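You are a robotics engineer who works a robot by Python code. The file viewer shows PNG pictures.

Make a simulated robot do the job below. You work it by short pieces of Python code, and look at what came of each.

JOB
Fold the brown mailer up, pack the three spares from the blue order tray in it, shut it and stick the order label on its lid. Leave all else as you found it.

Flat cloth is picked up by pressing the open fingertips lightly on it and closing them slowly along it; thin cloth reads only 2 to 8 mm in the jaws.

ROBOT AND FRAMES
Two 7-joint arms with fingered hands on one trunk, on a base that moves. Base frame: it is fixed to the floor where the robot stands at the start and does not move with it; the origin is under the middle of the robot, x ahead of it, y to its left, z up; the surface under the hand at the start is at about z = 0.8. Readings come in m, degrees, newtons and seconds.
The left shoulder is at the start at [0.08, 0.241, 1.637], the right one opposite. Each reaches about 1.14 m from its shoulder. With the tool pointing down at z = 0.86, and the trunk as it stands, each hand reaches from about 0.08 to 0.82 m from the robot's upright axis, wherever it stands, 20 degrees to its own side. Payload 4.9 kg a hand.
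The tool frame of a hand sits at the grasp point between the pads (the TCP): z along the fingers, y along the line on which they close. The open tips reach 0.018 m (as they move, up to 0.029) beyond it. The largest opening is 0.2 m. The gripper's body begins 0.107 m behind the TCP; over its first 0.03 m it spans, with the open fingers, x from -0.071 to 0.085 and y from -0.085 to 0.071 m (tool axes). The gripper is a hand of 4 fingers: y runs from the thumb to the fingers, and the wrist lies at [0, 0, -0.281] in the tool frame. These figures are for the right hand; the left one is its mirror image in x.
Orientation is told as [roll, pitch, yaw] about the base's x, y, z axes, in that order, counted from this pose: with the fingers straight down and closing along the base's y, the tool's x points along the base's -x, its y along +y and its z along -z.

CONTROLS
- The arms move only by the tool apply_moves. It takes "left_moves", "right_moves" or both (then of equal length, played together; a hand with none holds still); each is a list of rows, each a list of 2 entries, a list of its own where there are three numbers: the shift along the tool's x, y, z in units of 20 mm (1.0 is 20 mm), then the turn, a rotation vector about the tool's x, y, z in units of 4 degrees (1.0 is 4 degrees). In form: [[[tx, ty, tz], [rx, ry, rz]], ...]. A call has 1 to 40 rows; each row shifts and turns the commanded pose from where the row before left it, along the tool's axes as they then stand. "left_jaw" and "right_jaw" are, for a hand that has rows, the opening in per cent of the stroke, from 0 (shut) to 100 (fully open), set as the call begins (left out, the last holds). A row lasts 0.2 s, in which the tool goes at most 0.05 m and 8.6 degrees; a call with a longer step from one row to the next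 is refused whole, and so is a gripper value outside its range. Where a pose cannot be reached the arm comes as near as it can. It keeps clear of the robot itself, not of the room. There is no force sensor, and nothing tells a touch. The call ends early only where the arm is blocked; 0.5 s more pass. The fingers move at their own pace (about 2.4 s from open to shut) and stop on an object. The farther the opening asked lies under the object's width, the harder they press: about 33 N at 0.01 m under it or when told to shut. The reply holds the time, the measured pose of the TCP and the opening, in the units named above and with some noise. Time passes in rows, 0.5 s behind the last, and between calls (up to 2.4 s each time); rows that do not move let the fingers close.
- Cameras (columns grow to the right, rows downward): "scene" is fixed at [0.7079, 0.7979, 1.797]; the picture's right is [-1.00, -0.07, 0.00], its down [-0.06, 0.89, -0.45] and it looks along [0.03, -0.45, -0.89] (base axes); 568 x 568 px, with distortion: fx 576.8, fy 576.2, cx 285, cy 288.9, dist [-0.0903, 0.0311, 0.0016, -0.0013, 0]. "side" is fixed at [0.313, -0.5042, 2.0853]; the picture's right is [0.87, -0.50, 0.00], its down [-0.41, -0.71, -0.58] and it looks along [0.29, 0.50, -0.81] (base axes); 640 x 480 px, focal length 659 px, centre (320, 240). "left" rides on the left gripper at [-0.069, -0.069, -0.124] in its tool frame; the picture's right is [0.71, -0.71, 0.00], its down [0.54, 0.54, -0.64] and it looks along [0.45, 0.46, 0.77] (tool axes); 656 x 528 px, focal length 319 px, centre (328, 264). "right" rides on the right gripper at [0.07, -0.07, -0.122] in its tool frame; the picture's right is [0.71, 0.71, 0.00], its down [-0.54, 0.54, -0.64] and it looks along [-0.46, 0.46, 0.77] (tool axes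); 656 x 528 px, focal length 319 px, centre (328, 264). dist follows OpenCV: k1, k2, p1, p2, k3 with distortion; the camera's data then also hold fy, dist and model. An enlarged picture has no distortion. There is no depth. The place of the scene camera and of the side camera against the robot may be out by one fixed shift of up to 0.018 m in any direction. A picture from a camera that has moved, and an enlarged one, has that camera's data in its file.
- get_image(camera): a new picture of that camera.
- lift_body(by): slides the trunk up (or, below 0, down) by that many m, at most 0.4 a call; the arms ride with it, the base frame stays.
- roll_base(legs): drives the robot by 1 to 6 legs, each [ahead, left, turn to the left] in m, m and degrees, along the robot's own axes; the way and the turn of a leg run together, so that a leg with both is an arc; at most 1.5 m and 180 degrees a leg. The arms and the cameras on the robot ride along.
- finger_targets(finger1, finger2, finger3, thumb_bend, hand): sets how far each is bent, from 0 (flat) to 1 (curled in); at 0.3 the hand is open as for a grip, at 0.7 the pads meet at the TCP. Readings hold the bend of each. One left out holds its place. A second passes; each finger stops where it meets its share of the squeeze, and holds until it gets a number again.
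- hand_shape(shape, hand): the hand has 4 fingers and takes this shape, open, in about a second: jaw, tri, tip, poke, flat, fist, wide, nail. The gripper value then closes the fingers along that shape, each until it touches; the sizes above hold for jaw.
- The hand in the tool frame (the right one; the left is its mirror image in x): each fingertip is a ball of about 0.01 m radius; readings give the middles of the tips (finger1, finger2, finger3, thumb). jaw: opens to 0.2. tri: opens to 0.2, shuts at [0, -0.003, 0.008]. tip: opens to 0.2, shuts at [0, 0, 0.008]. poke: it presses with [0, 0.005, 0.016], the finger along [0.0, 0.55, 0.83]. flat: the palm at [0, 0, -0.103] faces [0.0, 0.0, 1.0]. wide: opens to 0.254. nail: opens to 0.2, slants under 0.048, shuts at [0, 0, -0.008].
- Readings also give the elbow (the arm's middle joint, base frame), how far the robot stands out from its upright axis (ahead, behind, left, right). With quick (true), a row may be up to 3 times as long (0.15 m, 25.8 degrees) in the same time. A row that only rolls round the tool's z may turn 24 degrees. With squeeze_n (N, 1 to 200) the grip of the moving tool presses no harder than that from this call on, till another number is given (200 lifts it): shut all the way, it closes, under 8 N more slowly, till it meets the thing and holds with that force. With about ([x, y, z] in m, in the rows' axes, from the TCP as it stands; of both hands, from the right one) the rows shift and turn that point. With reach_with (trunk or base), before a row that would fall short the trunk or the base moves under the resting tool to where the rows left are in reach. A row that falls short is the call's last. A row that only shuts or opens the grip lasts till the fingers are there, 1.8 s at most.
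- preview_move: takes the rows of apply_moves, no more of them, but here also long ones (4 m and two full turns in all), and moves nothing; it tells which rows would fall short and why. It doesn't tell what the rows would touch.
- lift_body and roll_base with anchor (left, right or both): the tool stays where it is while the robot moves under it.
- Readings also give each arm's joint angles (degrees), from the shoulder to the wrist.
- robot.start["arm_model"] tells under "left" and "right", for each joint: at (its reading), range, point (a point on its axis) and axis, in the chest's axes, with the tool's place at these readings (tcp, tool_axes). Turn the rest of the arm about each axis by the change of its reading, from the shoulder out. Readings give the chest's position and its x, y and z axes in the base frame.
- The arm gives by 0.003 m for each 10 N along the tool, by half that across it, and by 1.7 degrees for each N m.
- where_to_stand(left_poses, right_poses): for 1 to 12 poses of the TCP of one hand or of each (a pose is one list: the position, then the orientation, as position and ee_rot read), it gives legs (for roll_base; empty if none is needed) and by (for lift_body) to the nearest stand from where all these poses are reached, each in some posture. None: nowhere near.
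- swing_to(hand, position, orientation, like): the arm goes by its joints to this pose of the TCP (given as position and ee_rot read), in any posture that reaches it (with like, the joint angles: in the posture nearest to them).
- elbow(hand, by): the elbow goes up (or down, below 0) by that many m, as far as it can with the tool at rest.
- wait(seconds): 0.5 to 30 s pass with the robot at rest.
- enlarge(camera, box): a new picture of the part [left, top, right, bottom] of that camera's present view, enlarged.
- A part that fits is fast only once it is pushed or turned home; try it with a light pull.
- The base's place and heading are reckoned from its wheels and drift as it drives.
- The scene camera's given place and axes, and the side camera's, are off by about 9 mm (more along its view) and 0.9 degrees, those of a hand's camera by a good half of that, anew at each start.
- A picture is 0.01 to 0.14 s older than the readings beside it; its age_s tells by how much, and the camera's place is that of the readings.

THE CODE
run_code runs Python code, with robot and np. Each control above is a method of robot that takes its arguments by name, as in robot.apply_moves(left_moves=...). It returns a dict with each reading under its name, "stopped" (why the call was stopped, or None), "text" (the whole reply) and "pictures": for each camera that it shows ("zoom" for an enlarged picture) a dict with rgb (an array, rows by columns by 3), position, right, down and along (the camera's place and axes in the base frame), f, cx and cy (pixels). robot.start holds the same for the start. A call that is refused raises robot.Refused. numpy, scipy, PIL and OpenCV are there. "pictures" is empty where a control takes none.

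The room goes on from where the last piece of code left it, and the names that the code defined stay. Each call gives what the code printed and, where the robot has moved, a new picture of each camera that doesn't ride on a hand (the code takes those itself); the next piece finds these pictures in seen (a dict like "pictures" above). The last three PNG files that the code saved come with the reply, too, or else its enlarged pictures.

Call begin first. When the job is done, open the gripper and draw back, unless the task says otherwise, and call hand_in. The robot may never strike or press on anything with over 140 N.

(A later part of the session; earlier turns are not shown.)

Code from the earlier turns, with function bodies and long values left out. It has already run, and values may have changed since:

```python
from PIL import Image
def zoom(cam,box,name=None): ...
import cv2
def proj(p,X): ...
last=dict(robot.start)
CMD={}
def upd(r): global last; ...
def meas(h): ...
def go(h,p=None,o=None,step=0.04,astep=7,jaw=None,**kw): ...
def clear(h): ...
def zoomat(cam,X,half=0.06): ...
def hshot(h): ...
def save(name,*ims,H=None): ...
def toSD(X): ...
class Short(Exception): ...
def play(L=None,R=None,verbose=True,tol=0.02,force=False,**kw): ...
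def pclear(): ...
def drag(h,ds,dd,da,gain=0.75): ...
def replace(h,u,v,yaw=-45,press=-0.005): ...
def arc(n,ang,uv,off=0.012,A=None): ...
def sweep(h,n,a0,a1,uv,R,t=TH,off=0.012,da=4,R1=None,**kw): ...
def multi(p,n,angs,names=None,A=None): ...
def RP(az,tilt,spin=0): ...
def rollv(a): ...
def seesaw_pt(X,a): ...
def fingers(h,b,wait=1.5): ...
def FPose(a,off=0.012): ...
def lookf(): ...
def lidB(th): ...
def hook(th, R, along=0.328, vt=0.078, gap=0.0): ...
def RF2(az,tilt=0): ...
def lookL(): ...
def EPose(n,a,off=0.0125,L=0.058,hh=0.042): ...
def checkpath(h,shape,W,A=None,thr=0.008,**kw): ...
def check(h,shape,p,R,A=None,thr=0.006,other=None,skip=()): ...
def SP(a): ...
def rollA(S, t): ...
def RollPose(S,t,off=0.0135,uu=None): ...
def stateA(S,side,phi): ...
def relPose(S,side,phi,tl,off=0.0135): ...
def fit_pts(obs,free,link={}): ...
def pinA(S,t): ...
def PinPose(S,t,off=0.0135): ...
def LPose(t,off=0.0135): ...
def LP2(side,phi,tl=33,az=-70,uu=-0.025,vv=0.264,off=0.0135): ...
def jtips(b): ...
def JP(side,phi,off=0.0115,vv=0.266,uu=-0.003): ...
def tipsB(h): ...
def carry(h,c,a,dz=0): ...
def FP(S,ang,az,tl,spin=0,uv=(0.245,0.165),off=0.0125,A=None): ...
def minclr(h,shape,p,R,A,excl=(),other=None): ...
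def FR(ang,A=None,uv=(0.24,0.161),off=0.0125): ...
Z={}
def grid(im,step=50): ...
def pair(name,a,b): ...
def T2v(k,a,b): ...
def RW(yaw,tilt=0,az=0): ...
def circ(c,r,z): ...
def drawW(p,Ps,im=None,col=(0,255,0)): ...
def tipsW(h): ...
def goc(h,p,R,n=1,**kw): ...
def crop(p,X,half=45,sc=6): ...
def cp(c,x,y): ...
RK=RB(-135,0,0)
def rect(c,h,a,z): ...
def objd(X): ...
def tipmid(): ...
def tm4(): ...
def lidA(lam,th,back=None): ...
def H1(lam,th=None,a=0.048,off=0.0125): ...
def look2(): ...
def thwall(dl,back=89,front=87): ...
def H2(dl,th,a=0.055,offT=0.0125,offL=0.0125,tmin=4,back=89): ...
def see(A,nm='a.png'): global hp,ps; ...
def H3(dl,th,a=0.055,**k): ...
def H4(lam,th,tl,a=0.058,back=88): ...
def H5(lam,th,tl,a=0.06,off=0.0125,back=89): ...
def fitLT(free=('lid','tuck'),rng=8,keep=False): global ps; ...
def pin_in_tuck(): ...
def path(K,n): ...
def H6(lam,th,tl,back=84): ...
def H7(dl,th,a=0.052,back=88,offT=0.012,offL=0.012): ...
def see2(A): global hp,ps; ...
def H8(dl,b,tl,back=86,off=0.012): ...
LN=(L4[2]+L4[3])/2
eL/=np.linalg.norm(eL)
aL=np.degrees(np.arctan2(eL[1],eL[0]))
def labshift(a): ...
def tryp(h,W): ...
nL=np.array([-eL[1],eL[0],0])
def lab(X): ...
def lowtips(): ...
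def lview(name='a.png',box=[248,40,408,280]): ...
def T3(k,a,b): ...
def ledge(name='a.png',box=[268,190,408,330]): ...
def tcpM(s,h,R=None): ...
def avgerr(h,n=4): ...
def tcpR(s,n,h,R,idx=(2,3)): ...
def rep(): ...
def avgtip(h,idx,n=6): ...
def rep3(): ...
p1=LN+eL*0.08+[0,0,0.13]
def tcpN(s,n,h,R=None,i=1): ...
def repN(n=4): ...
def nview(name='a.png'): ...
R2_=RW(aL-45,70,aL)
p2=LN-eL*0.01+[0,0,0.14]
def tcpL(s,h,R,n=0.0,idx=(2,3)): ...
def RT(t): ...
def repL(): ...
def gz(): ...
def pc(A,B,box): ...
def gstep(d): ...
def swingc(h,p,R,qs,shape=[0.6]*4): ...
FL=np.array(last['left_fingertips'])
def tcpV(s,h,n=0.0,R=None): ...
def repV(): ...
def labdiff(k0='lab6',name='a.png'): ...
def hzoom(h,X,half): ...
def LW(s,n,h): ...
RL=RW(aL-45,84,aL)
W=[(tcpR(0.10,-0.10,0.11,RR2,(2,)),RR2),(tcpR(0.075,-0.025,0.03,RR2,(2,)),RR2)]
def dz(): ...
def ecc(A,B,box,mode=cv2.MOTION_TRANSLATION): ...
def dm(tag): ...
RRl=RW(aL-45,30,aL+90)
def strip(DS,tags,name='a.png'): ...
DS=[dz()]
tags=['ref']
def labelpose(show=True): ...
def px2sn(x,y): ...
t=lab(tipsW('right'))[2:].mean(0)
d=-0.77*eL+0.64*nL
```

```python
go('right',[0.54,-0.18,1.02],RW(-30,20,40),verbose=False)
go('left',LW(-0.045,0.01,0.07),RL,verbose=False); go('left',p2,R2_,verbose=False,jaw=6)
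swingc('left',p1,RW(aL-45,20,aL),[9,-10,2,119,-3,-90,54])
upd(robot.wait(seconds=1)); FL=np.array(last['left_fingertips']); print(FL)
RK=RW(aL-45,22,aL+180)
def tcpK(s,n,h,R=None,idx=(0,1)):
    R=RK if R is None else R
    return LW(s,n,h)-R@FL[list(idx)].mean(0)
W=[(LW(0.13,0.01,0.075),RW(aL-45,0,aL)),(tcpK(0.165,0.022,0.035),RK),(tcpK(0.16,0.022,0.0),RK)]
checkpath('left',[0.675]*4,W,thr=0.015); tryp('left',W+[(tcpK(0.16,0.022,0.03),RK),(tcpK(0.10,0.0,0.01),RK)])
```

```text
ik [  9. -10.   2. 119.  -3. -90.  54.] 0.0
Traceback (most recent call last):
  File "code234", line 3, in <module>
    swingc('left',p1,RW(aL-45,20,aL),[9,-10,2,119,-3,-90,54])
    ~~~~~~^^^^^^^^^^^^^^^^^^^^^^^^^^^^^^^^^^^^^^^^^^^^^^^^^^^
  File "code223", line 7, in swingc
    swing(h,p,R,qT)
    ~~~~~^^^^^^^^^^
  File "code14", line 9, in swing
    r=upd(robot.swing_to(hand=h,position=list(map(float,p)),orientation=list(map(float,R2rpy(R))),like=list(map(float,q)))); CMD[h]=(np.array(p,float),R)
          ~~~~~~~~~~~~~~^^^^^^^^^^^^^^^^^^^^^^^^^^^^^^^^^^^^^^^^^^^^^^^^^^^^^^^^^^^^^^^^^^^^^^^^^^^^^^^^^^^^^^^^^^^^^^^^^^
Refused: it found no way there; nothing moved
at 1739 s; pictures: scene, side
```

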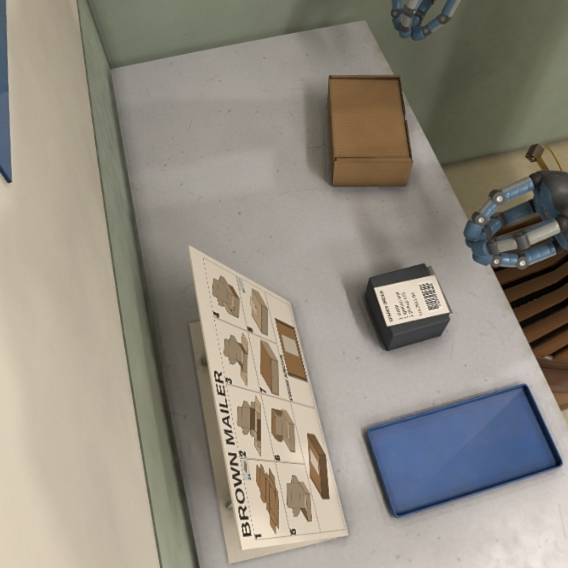

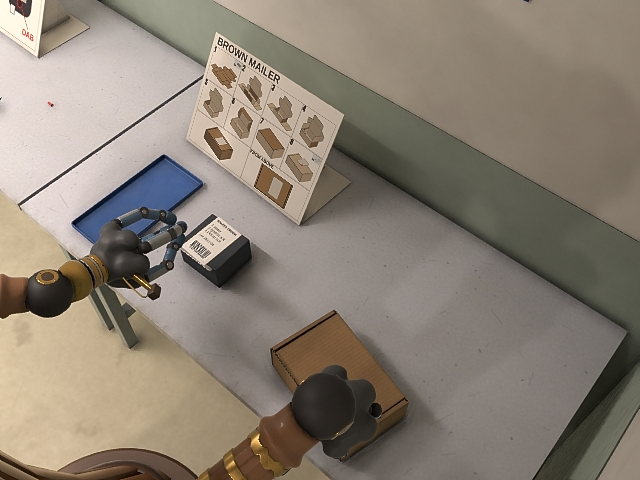

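```python
go('right',[0.50,-0.25,1.02],RW(-35,15,20)); clear('right')
for pp,RR,qs in [(p1,RW(aL-45,20,aL),[9,-10,2,119,-3,-90,54]),(p1,RW(aL-45,35,aL),[0,-15,2,119,-3,-70,54]),(p1+[0,0.03,0.03],RW(aL-90,30,aL),[0,-11,10,120,-2,-90,11])]:
    try: swingc('left',pp,RR,qs); break
    except Exception as e: print(e)
upd(robot.wait(seconds=1)); FL=np.array(last['left_fingertips']); print(FL)
RK=RW(aL-45,22,aL+180)
def tcpK(s,n,h,R=None,idx=(0,1)):
    R=RK if R is None else R
    return LW(s,n,h)-R@FL[list(idx)].mean(0)
W=[(LW(0.13,0.01,0.075),RW(aL-45,0,aL)),(tcpK(0.165,0.022,0.035),RK),(tcpK(0.16,0.022,0.0),RK)]
checkpath('left',[0.675]*4,W,thr=0.015); tryp('left',W+[(tcpK(0.16,0.022,0.03),RK),(tcpK(0.10,0.0,0.01),RK)])
```

```text
right p [ 0.5006 -0.2541  1.0234] rpy [12.4, -8.6, -35.6] err mm [ 0.6 -4.1  3.4] deg [-0.  -0.1  0.3] w 0.0121
right elbow [ 0.0367 -0.2861  1.1715] wall clr elbow 0.426 wrist 0.302 q [-26.7, -12.0, 28.1, 123.9, 10.9, -98.9, -52.4]
ik [  9. -10.   2. 119.  -3. -90.  54.] 0.0
left p [0.5257 0.3463 1.0054] rpy [14.5, -14.2, -25.9] err mm [ 0.4 -0.2  0.3] deg [-0.  -0.2  0.1] w 0.0121
left elbow [0.0392 0.2382 1.1666] wall clr elbow 0.920 wrist 0.859 q [9.2, -10.7, 2.0, 120.5, -2.9, -89.8, 54.4]
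[[-0.0159  0.      0.0081]
 [ 0.0002  0.0161  0.0081]
 [ 0.0158 -0.0008  0.0083]
 [-0.0006 -0.0152  0.0075]]
leg 0 {}
leg 1 {}
leg 2 {'pr_top/f0.tip': -2, 'pr_top/f1.tip': -2, 'pr_top/f3.tip': -12, 'pr1/f1.2': 6, 'pr1/f3.tip': -12, 'label/f2.tip': 4, 'pr1/f1.tip': -2, 'pr_top/f2.2': -4, 'pr_top/f2.tip': -12, 'label/f2.2': 6, 'pr1/f0.tip': -2, 'pr2/f1.tip': 9, 'pr_top/f0.2': 5, 'pr1/f0.2': 5, 'pr_top/f1.2': 6, 'pr1/f2.2': -4, 'label/f3.tip': 4, 'pr2/f2.2': 4, 'pr_top/f3.2': -4, 'pr2/f2.tip': 3, 'pr1/f3.2': -4, 'pr2/f1.2': 11, 'pr1/f2.tip': -12, 'label/f3.2': 6}
11 every row is in reach
left fingertips at the last pose, as now bent (base frame): [[0.548, 0.343, 0.885], [0.54, 0.364, 0.885], [0.521, 0.357, 0.894], [0.529, 0.336, 0.893]]
0 [ 10.  -4.   3. 113.  -2. -96.  53.] 0.0 [[0.08, 0.24, 1.17], [0.48, 0.33, 1.26]]
5 [  14.   20.    5.   74.   -1. -110.   48.] 0.0 [[0.26, 0.29, 1.21], [0.66, 0.42, 1.2]]
10 [  11.   16.    5.   74.    1. -112.   50.] 0.0 [[0.24, 0.28, 1.2], [0.64, 0.39, 1.16]]
at 1746 s; pictures: scene, side
```

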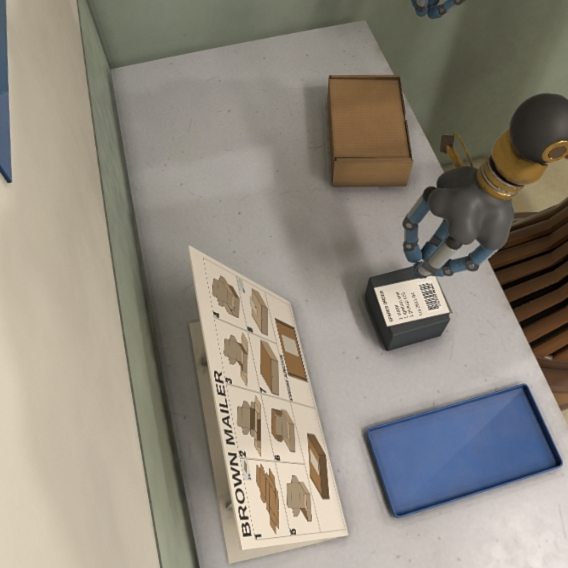

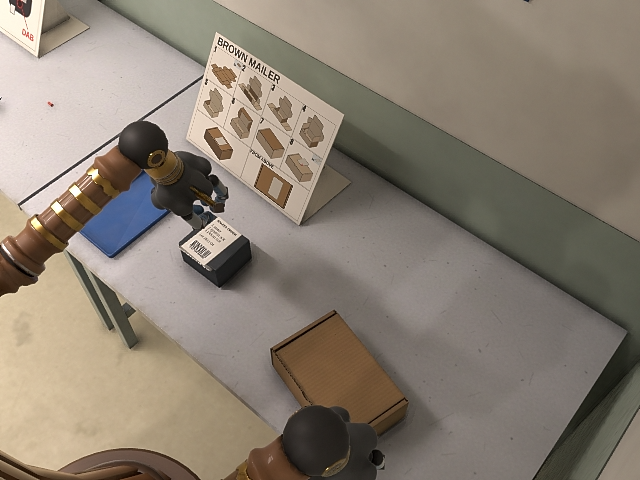

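```python
RK=RW(aL-45,12,aL+180)
def repK(idx=(0,1)):
    T=lab(tipsW('left')); F=np.array(last['left_fingertips']); p,R=meas('left')
    e=lab(p+LN-CMD['left'][0])[0]*1000
    print('err',np.round(e,1),'tips',T[list(idx)].mean(0).round(4),'dF',(np.abs(F-FL).max(1)*1000).round(1).tolist()); return e,T[list(idx)].mean(0)
go('left',LW(0.13,0.01,0.075),RW(aL-45,0,aL),verbose=False); go('left',tcpK(0.162,0.022,0.035,idx=(2,3)),RK,verbose=False)
print(check('left',[0.675]*4,tcpK(0.162,0.022,0.001,idx=(2,3)),RK,thr=0.004))
go('left',tcpK(0.162,0.022,0.001,idx=(2,3)),RK,verbose=False,step=0.008); repK((2,3))
def lcam():
    return hshot('left')['rgb']
ims=[lcam()]
go('left',CMD['left'][0]-eL*0.006,RK,verbose=False,step=0.002); e0,_=repK((2,3))
for k in range(8):
    go('left',CMD['left'][0]-eL*0.001,RK,verbose=False); e,t=repK((2,3))
    if e[0]-e0[0]>3.5: break
ims.append(lcam()); save('b.png',*ims,H=700); Z['tmp']=labelpose()
```

```text
pr_top/f2.2:-1 pr_top/f2.tip:-1 pr_top/f3.2:-1 pr_top/f3.tip:-1 pr1/f2.2:-1 pr1/f2.tip:-1 pr1/f3.2:-1 pr1/f3.tip:-1
err [-1.3  0.7  0.1] tips [0.1607 0.0226 0.0012] dF [0.0, 0.0, 0.0, 0.0]
err [-0.6  1.4  0.9] tips [0.1554 0.0234 0.002 ] dF [0.0, 0.0, 0.0, 0.0]
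err [0.7 1.4 0.9] tips [0.1558 0.0233 0.002 ] dF [0.0, 0.0, 0.0, 0.0]
err [-0.3  1.2  0.3] tips [0.1538 0.0231 0.0014] dF [0.0, 0.0, 0.0, 0.0]
err [-1.   0.2  0.1] tips [0.1529 0.0221 0.0016] dF [0.0, 0.0, 1.2, 0.0]
err [-0.1  0.3 -0. ] tips [0.1528 0.0222 0.0015] dF [0.0, 0.0, 1.2, 0.0]
err [ 2.1  0.5 -0.2] tips [0.154  0.0224 0.0013] dF [0.0, 0.0, 1.2, 0.0]
err [ 2.5  0.4 -0.3] tips [0.154  0.0224 0.0011] dF [0.0, 0.0, 2.0, 0.0]
err [ 3.6  0.3 -0.3] tips [0.1539 0.0223 0.0013] dF [0.0, 0.0, 1.6, 0.0]
at 1755 s; pictures: scene, side, b.png, a.png
```

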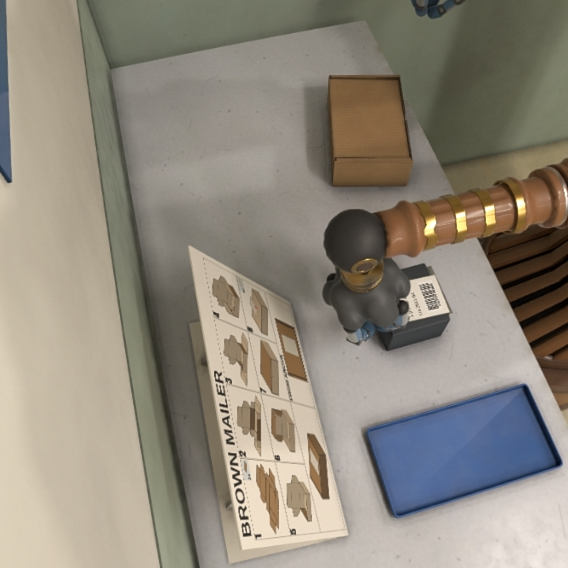

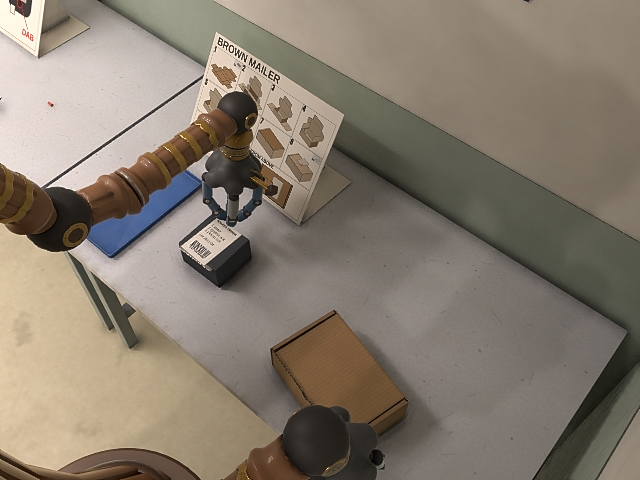

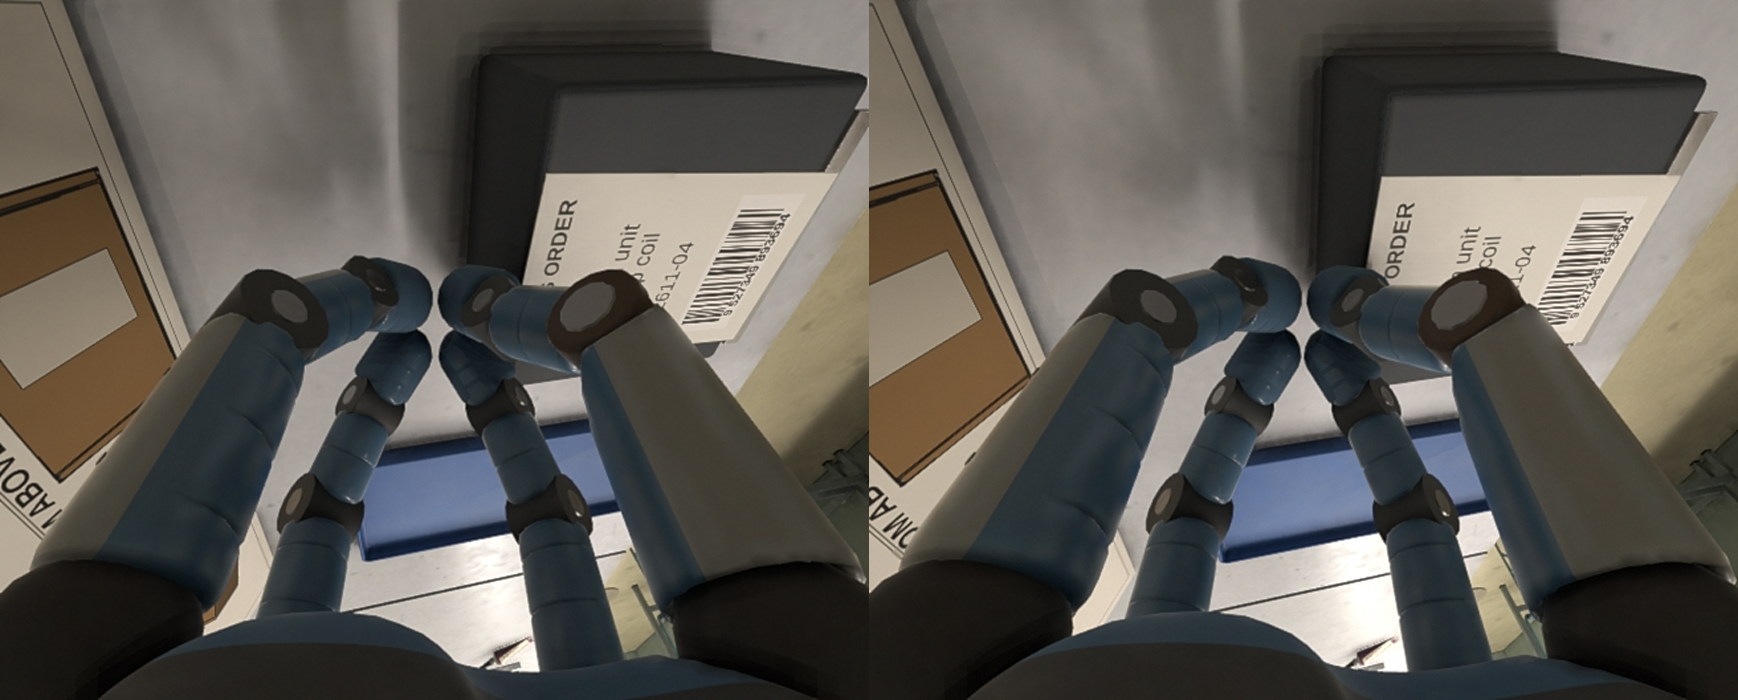

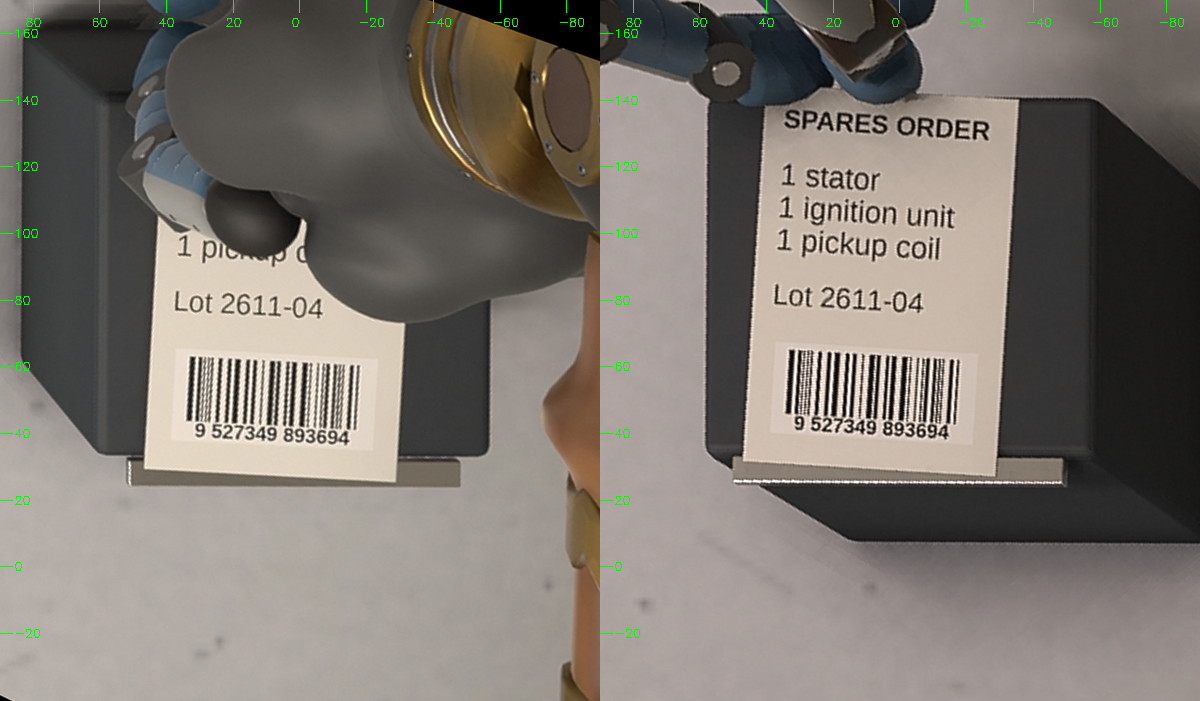

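```python
def nearcorner():
    p=zoomat('scene',LW(0.03,0.03,0),0.035); return p
def sn_shift(A,B,box):
    return ecc(A['rgb'],B['rgb'],box)
N0=nearcorner(); u,v=proj(N0,LW(0.05,0.02,0))[0]; b1=(int(u-60),int(v-60),int(u+60),int(v+60)); u,v=proj(N0,LW(0.03,0.056,-0.002))[0]; b2=(int(u-40),int(v-40),int(u+40),int(v+40))
sc=np.linalg.norm(proj(N0,LW(0.03,0,0))-proj(N0,LW(0.031,0,0)))
for k in range(6):
    go('left',CMD['left'][0]-eL*0.001,RK,verbose=False); e,t=repK((2,3)); N=nearcorner()
    dl,dd=sn_shift(N0,N,b1)/sc,sn_shift(N0,N,b2)/sc; print('   label',dl.round(2),'dispenser',dd.round(2))
    if not np.linalg.norm(dl-dd)<0.8 or np.linalg.norm(dd)>2.5: break
Z['tmp']=labelpose()
```

```text
err [ 3.6 -0.2  1.1] tips [0.1531 0.0215 0.0018] dF [0.0, 0.0, 2.5, 0.0]
   label [ 0.01 -0.01] dispenser [ 0.01 -0.  ]
err [ 4.6 -0.   1.1] tips [0.1527 0.0217 0.002 ] dF [0.0, 0.0, 1.8, 0.0]
   label [ 0.02 -0.04] dispenser [ 0.02 -0.01]
err [ 3.9 -0.4  2. ] tips [0.151  0.0214 0.0028] dF [0.0, 0.0, 1.8, 0.0]
   label [ 0.21 -0.14] dispenser [ 0.27 -0.16]
err [4.6 1.6 1.3] tips [0.1498 0.0242 0.0029] dF [0.0, 0.0, 1.2, 0.8]
   label [ 2.16 -0.14] dispenser [ 0.64 -0.4 ]
at 1758 s; pictures: scene, side, a.png
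```

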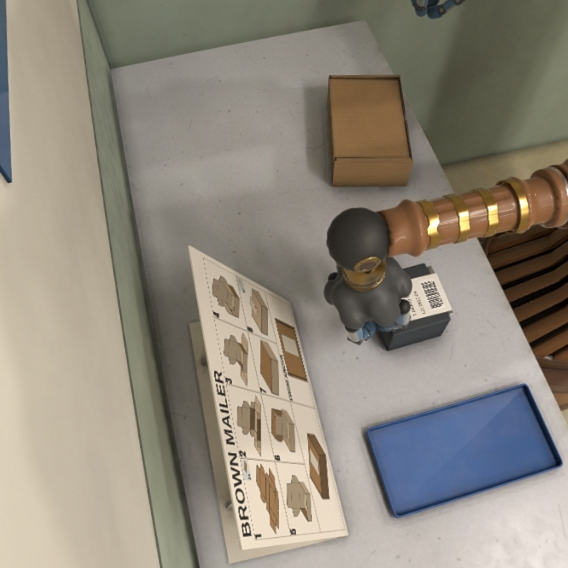

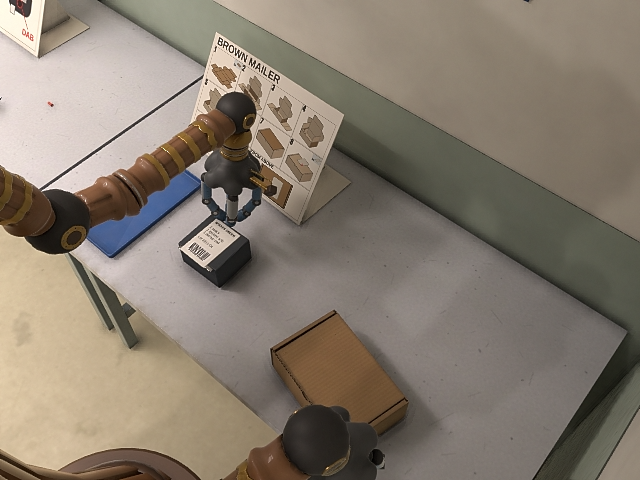

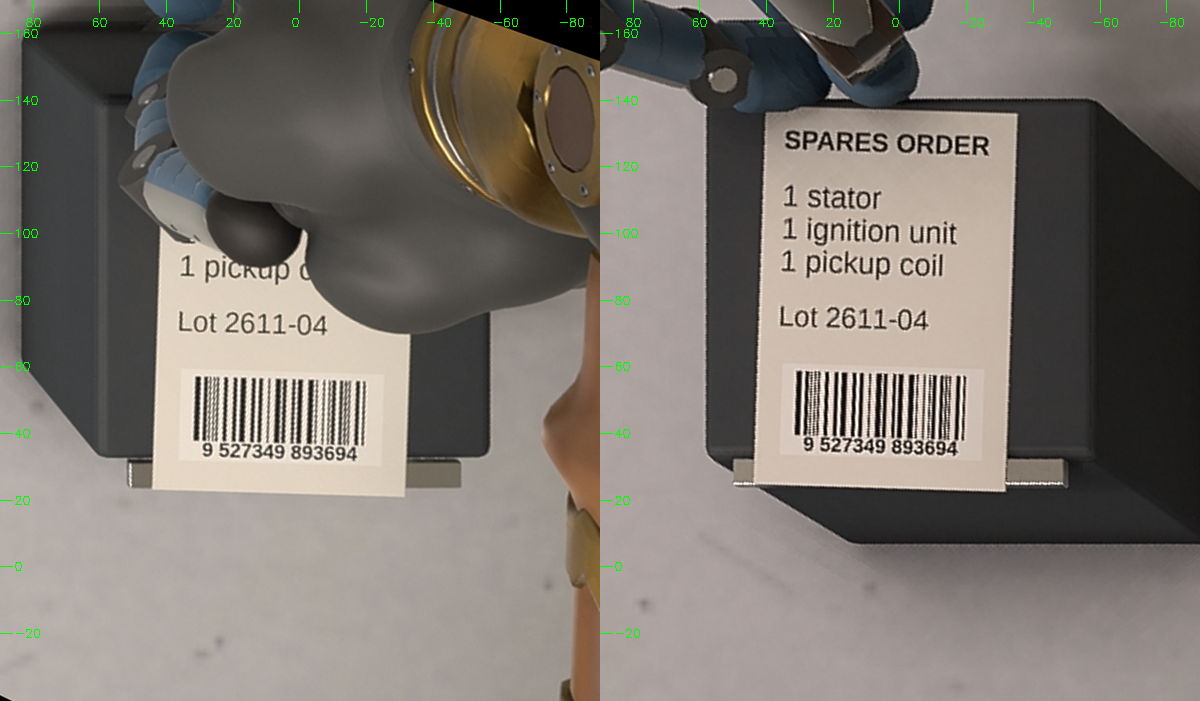

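```python
go('left',CMD['left'][0]+eL*0.010,RK,verbose=False,step=0.004); go('left',CMD['left'][0]+[0,0,0.025],RK,verbose=False,step=0.01)
upd(robot.wait(seconds=0.5)); FL=np.array(last['left_fingertips'])
go('left',tcpK(0.144,0.002,0.022),RK,verbose=False,step=0.015); e,t=repK()
go('left',CMD['left'][0]+eL*(0.144-t[0])+nL*(0.002-t[1])-[0,0,t[2]-0.0125],RK,verbose=False,step=0.004); e0,t=repK()
for k in range(5):
    go('left',CMD['left'][0]-[0,0,0.001],RK,verbose=False); e,t=repK()
    if t[2]<0.0125 and e[2]-e0[2]>1.0: break
for k in range(4):
    go('left',CMD['left'][0]-eL*0.003,RK,verbose=False); e,t=repK()
Z['tmp']=labelpose(); save('b.png',lcam(),H=700)
```

```text
err [-1.6  0.  -0.4] tips [0.1424 0.002  0.0217] dF [0.0, 0.0, 0.0, 0.0]
err [-1.5 -0.2 -1.7] tips [0.1441 0.0018 0.0112] dF [0.0, 0.0, 0.0, 0.0]
err [-1.4 -0.2 -0.5] tips [0.1442 0.0018 0.0114] dF [0.0, 0.0, 0.0, 0.0]
err [-2.5 -0.2  0. ] tips [0.1401 0.0018 0.012 ] dF [0.0, 0.0, 0.0, 0.0]
err [-2.5 -0.3 -0.2] tips [0.1371 0.0017 0.0118] dF [0.0, 0.0, 0.0, 0.0]
err [-0.7 -0.3  0.4] tips [0.1359 0.0017 0.0124] dF [0.0, 0.0, 0.0, 0.0]
err [-0.2  0.3  0.7] tips [0.1335 0.0023 0.0126] dF [0.0, 0.0, 0.0, 0.0]
at 1765 s; pictures: scene, side, a.png, b.png
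```

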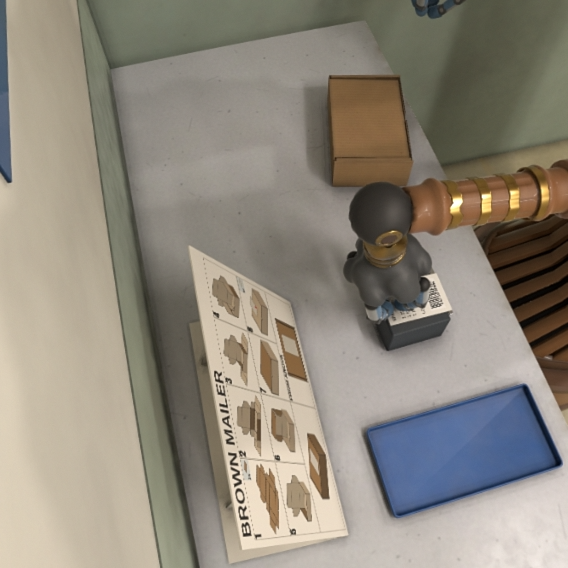

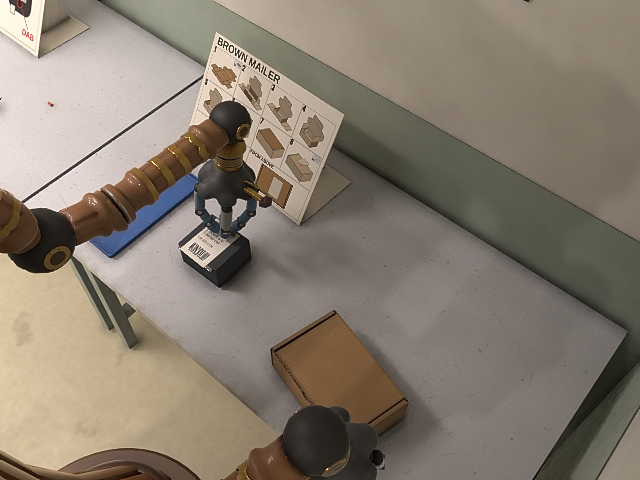

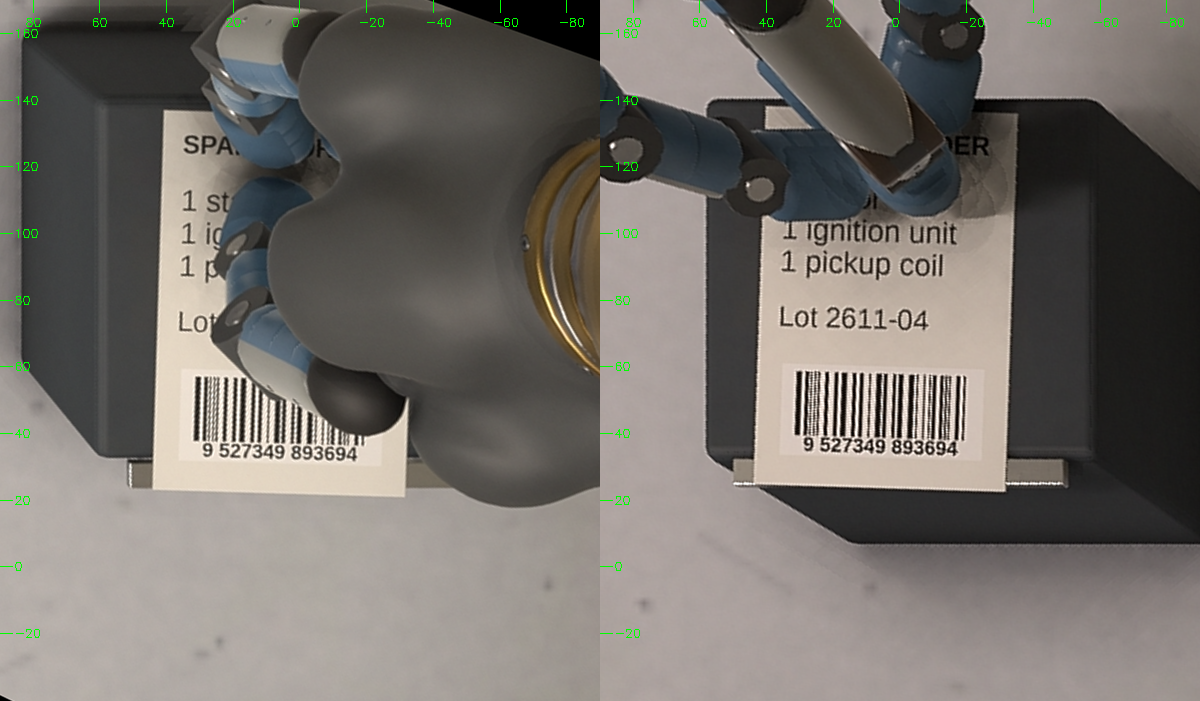

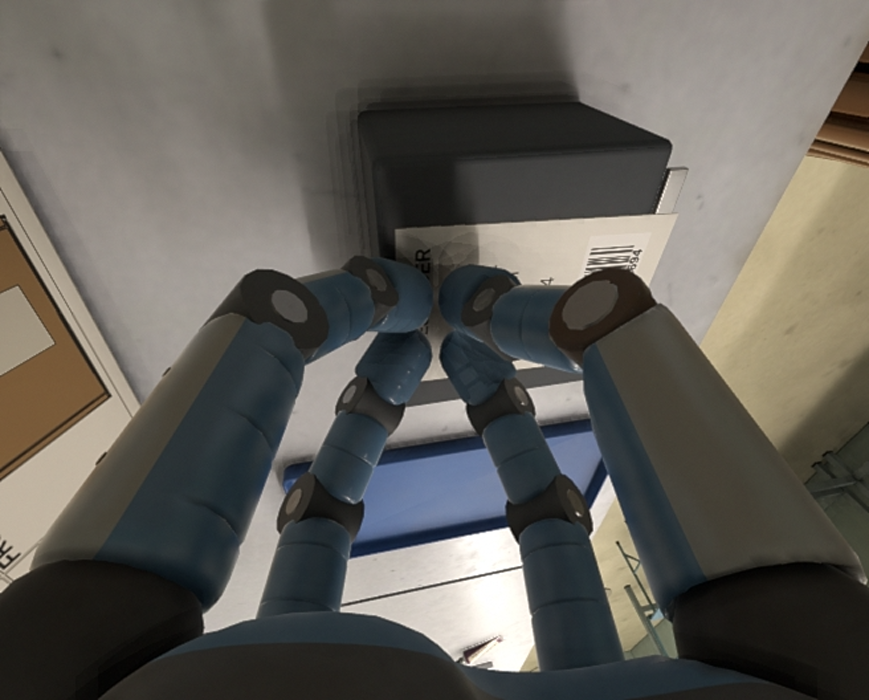

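```python
def backpush(s0,n0,load=0.0115,steps=16,step=0.0013,after=0):
    global FL
    go('left',CMD['left'][0]+[0,0,0.012],RK,verbose=False,step=0.005)
    go('left',tcpK(s0,n0,0.02),RK,verbose=False,step=0.015); e,t=repK()
    go('left',CMD['left'][0]+eL*(s0-t[0])+nL*(n0-t[1])-[0,0,t[2]-0.0115],RK,verbose=False,step=0.004); e0,t0=repK()
    go('left',CMD['left'][0]-[0,0,load]-eL*0.003,RK,verbose=False,step=0.002,tol=0.04); e,tp=repK()
    for k in range(steps):
        go('left',CMD['left'][0]-eL*step,RK,verbose=False,tol=0.04); e,t=repK()
        if tp[0]-t[0]>0.0045: print('jump'); break
        tp=t
        if t0[0]-t[0]>0.009: print('rode over?'); break
    return e,t
e,t=backpush(0.1455,0.002)
Z['tmp']=labelpose()
```

```text
err [ 0.9 -0.2  0.4] tips [0.1464 0.0018 0.0204] dF [0.0, 0.0, 0.0, 0.0]
err [ 0.2  0.7 -0.1] tips [0.1448 0.003  0.0111] dF [0.0, 0.0, 0.0, 0.0]
err [5.8 0.9 9.2] tips [0.1457 0.0038 0.01  ] dF [2.4, 1.5, 0.0, 0.0]
err [5.7 0.1 9.7] tips [0.1449 0.0031 0.0105] dF [1.6, 1.5, 0.0, 0.0]
err [ 4.9  0.5 11. ] tips [0.1442 0.0022 0.0112] dF [0.4, 0.8, 0.0, 0.0]
err [ 5.7 -0.7 10.4] tips [0.1444 0.0018 0.0098] dF [1.5, 0.8, 0.0, 0.0]
err [ 5.2  0.1 12.3] tips [0.142  0.0023 0.0112] dF [1.3, 0.9, 0.0, 0.0]
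err [ 6.1  0.2 12.2] tips [0.1416 0.0023 0.0112] dF [1.3, 0.9, 0.0, 0.0]
err [ 8.3  0.7 12.1] tips [0.1441 0.0034 0.0118] dF [1.7, 1.3, 0.0, 0.0]
err [ 9.4  0.8 12.3] tips [0.1441 0.0032 0.0112] dF [1.6, 1.7, 0.0, 0.0]
err [10.8  0.8 12.3] tips [0.144  0.0035 0.0113] dF [1.6, 1.5, 0.0, 0.0]
err [10.4  3.  10.9] tips [0.1414 0.0044 0.011 ] dF [1.3, 1.8, 0.0, 0.0]
err [ 9.6  1.1 12.8] tips [ 0.1372 -0.0006  0.012 ] dF [9.2, 3.3, 0.0, 0.0]
err [10.7  0.9 12.8] tips [0.1394 0.0028 0.0125] dF [0.2, 2.0, 0.0, 0.0]
err [3.8 0.5 8.6] tips [0.1251 0.0054 0.0119] dF [5.1, 6.5, 2.0, 0.0]
jump
at 1777 s; pictures: scene, side, a.png
```

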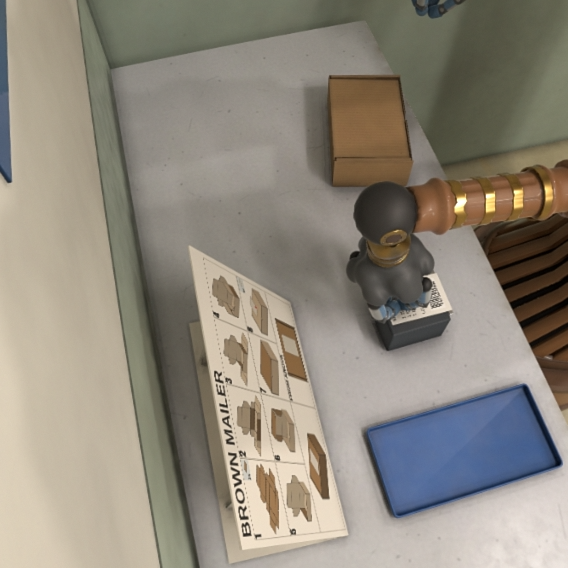

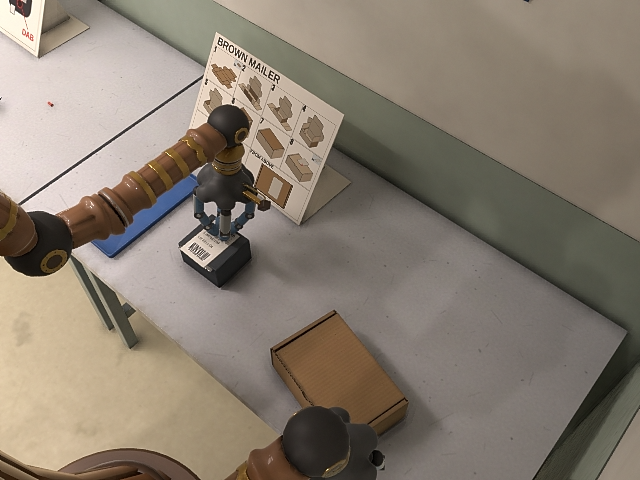

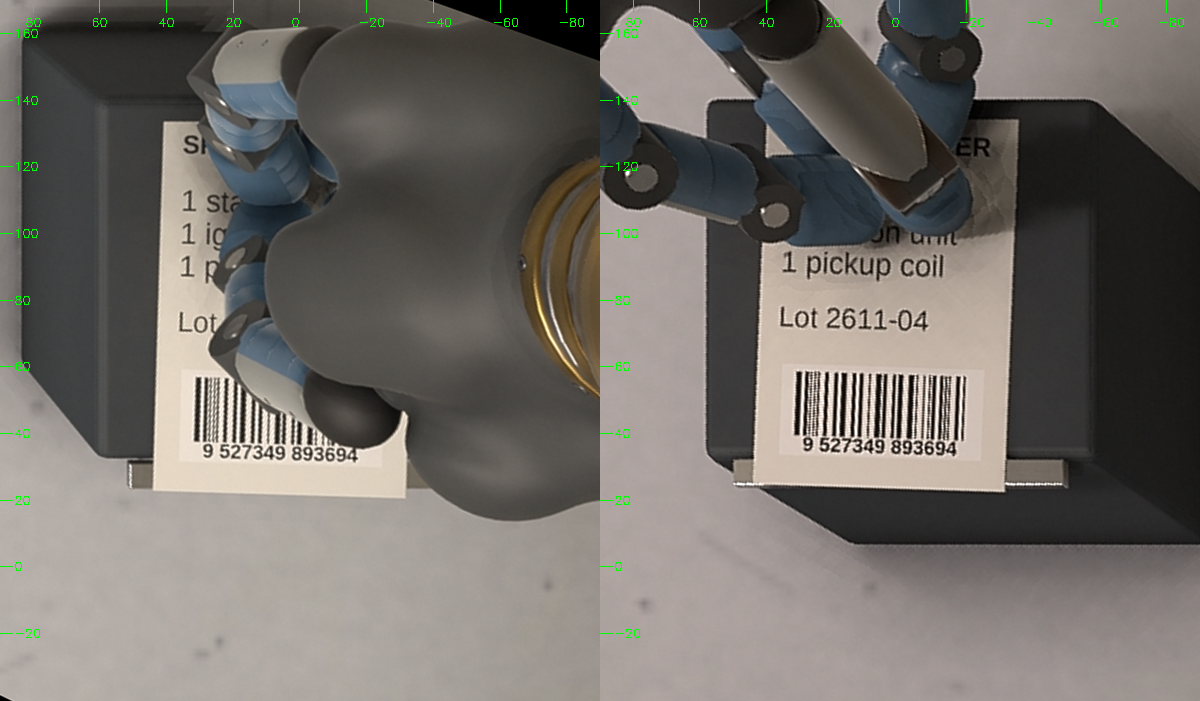

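```python
go('left',CMD['left'][0]+[0,0,0.012]+eL*0.003,RK,verbose=False,step=0.004,tol=0.04); go('left',CMD['left'][0]+[0,0,0.05],RK,verbose=False,step=0.015)
go('left',LW(0.11,0.0,0.085),RW(aL-90,5,aL+180),verbose=False)
upd(robot.hand_shape(shape='tip',hand='left')); play(L=[CMD['left']],left_jaw=10,squeeze_n=200,verbose=False); upd(robot.wait(seconds=2.5)); FL=np.array(last['left_fingertips']); print(FL,last['left_width'])
RK=RW(aL-90,23,aL+180)
def tcpK(s,n,h,R=None,idx=(1,)):
    R=RK if R is None else R
    return LW(s,n,h)-R@FL[list(idx)].mean(0)
def repK(idx=(1,)):
    T=lab(tipsW('left')); F=np.array(last['left_fingertips']); p,R=meas('left')
    e=lab(p+LN-CMD['left'][0])[0]*1000
    print('err',np.round(e,1),'tips',T[list(idx)].mean(0).round(4),'dF',((F-FL)[1]*1000).round(1).tolist()); return e,T[list(idx)].mean(0)
tryp('left',[(tcpK(0.146,0.002,0.022),RK),(tcpK(0.146,0.002,0.0),RK),(tcpK(0.10,0.002,0.0),RK)])
Z['tmp']=labelpose()
```

```text
[[-0.1451  0.     -0.0119]
 [ 0.0007  0.0191  0.0081]
 [ 0.1451  0.0003 -0.0125]
 [ 0.0004 -0.0195  0.0084]] 0.0206
6 every row is in reach
left fingertips at the last pose, as now bent (base frame): [[0.586, 0.216, 0.901], [0.543, 0.355, 0.874], [0.483, 0.487, 0.901], [0.51, 0.342, 0.89]]
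0 [  14.   12.    1.   88.    1. -111.    6.] 0.0 [[0.21, 0.27, 1.19], [0.61, 0.38, 1.22]]
5 [  14.   16.    2.   73.    2. -112.    6.] 0.0 [[0.24, 0.28, 1.2], [0.63, 0.39, 1.15]]
at 1789 s; pictures: scene, side, a.png
```

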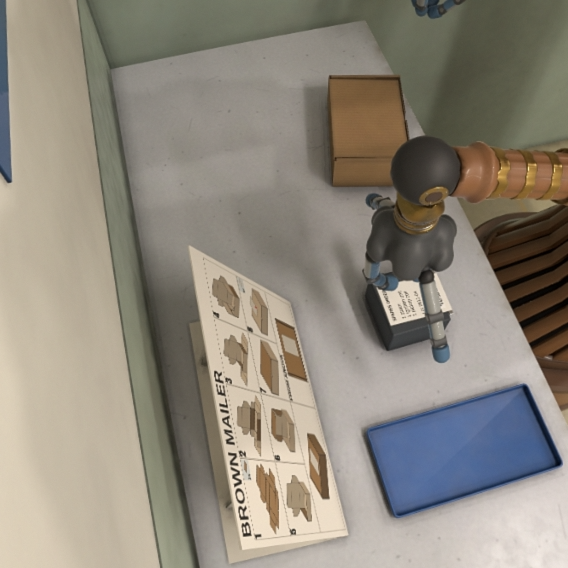

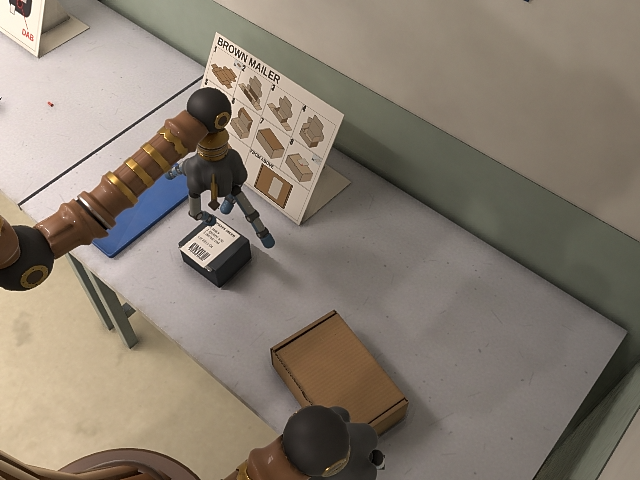

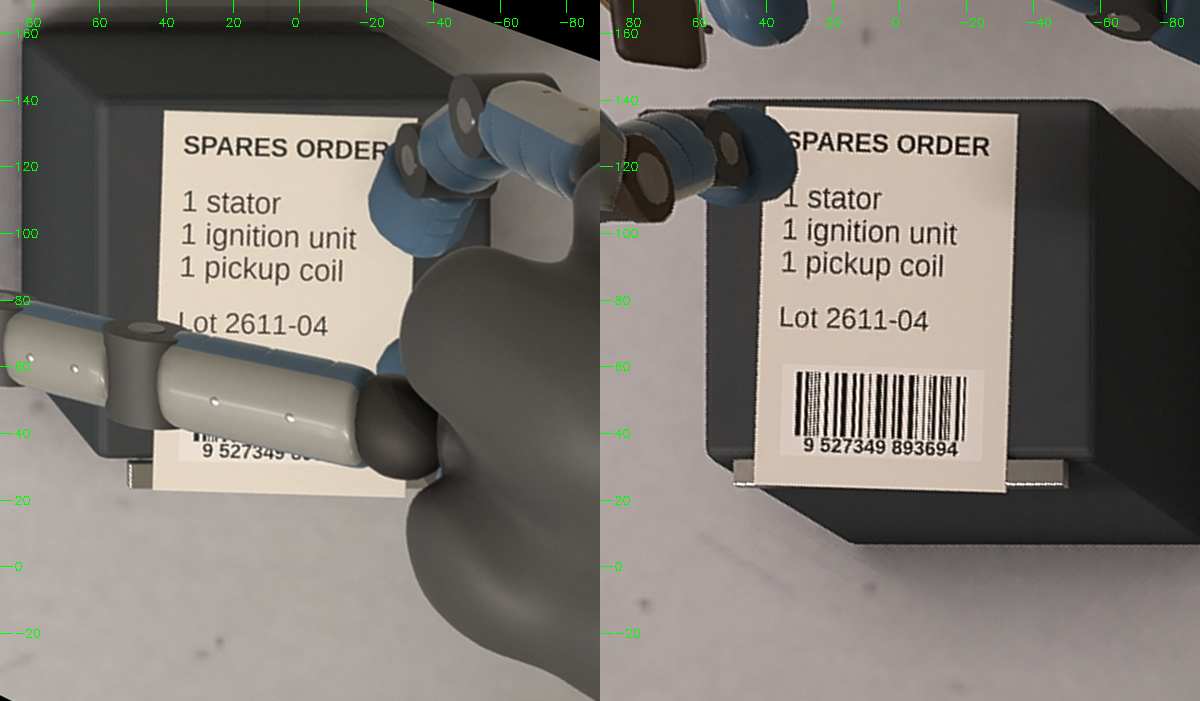

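```python
def backpush(s0,n0,load=0.0105,steps=14,step=0.0012,pre=0.004):
    go('left',tcpK(s0,n0,0.03),RK,verbose=False,step=0.02,astep=5); go('left',tcpK(s0,n0,0.017),RK,verbose=False,step=0.006); e,t=repK()
    go('left',CMD['left'][0]+eL*(s0-t[0])+nL*(n0-t[1])-[0,0,t[2]-0.0105],RK,verbose=False,step=0.004); e0,t0=repK()
    ims=[zoom('left',[258,194,398,334])['rgb']]
    go('left',CMD['left'][0]-[0,0,load]-eL*pre,RK,verbose=False,step=0.002,tol=0.04); e,tp=repK(); ims.append(zoom('left',[258,194,398,334])['rgb'])
    for k in range(steps):
        go('left',CMD['left'][0]-eL*step,RK,verbose=False,tol=0.04); e,t=repK()
        if tp[0]-t[0]>0.0045: print('jump'); break
        tp=t
        if t0[0]-t[0]>0.009: print('rode over?'); break
    ims.append(zoom('left',[258,194,398,334])['rgb']); save('b.png',*ims)
    return e,t
e,t=backpush(0.1455,0.003)
Z['tmp']=labelpose()
```

```text
err [ 0.1 -0.9 -1.5] tips [0.1457 0.0021 0.0156] dF [0.0, 0.0, 0.0]
err [-0.2 -0.9 -0.9] tips [0.1452 0.003  0.0112] dF [0.0, 0.0, 0.0]
err [5.2 0.1 5.1] tips [0.1446 0.0054 0.0099] dF [1.3, -3.1, -2.1]
err [ 4.6 -0.   4.8] tips [0.1437 0.0033 0.0078] dF [-0.6, -1.6, -0.7]
err [5.5 0.4 6.8] tips [0.1438 0.0035 0.01  ] dF [-0.9, -1.4, -1.0]
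err [5.2 0.5 7.3] tips [0.143  0.0048 0.0093] dF [0.2, -0.3, -0.1]
err [ 6.  -0.3  7.8] tips [0.1439 0.0033 0.0101] dF [-0.4, 0.9, -0.9]
err [7.  0.3 7.6] tips [0.1439 0.004  0.01  ] dF [-0.4, 0.9, -0.9]
err [6.3 0.4 7.9] tips [0.1423 0.0045 0.0096] dF [0.1, 1.5, -0.4]
err [8.9 0.2 8.2] tips [0.1437 0.0042 0.0099] dF [0.1, 1.5, -0.4]
err [ 8.9  0.7 10.3] tips [0.1415 0.0038 0.0104] dF [-0.8, 1.2, 1.5]
err [10.   0.5  9.9] tips [0.1435 0.0042 0.0099] dF [-0.2, 3.1, 0.8]
err [ 9.  -0.2  9.2] tips [0.142  0.0032 0.0087] dF [-0.5, 3.9, 1.1]
err [6.3 0.  7.9] tips [0.1342 0.0029 0.0102] dF [-1.0, -0.7, -0.3]
jump
at 1800 s; pictures: scene, side, b.png, a.png
```

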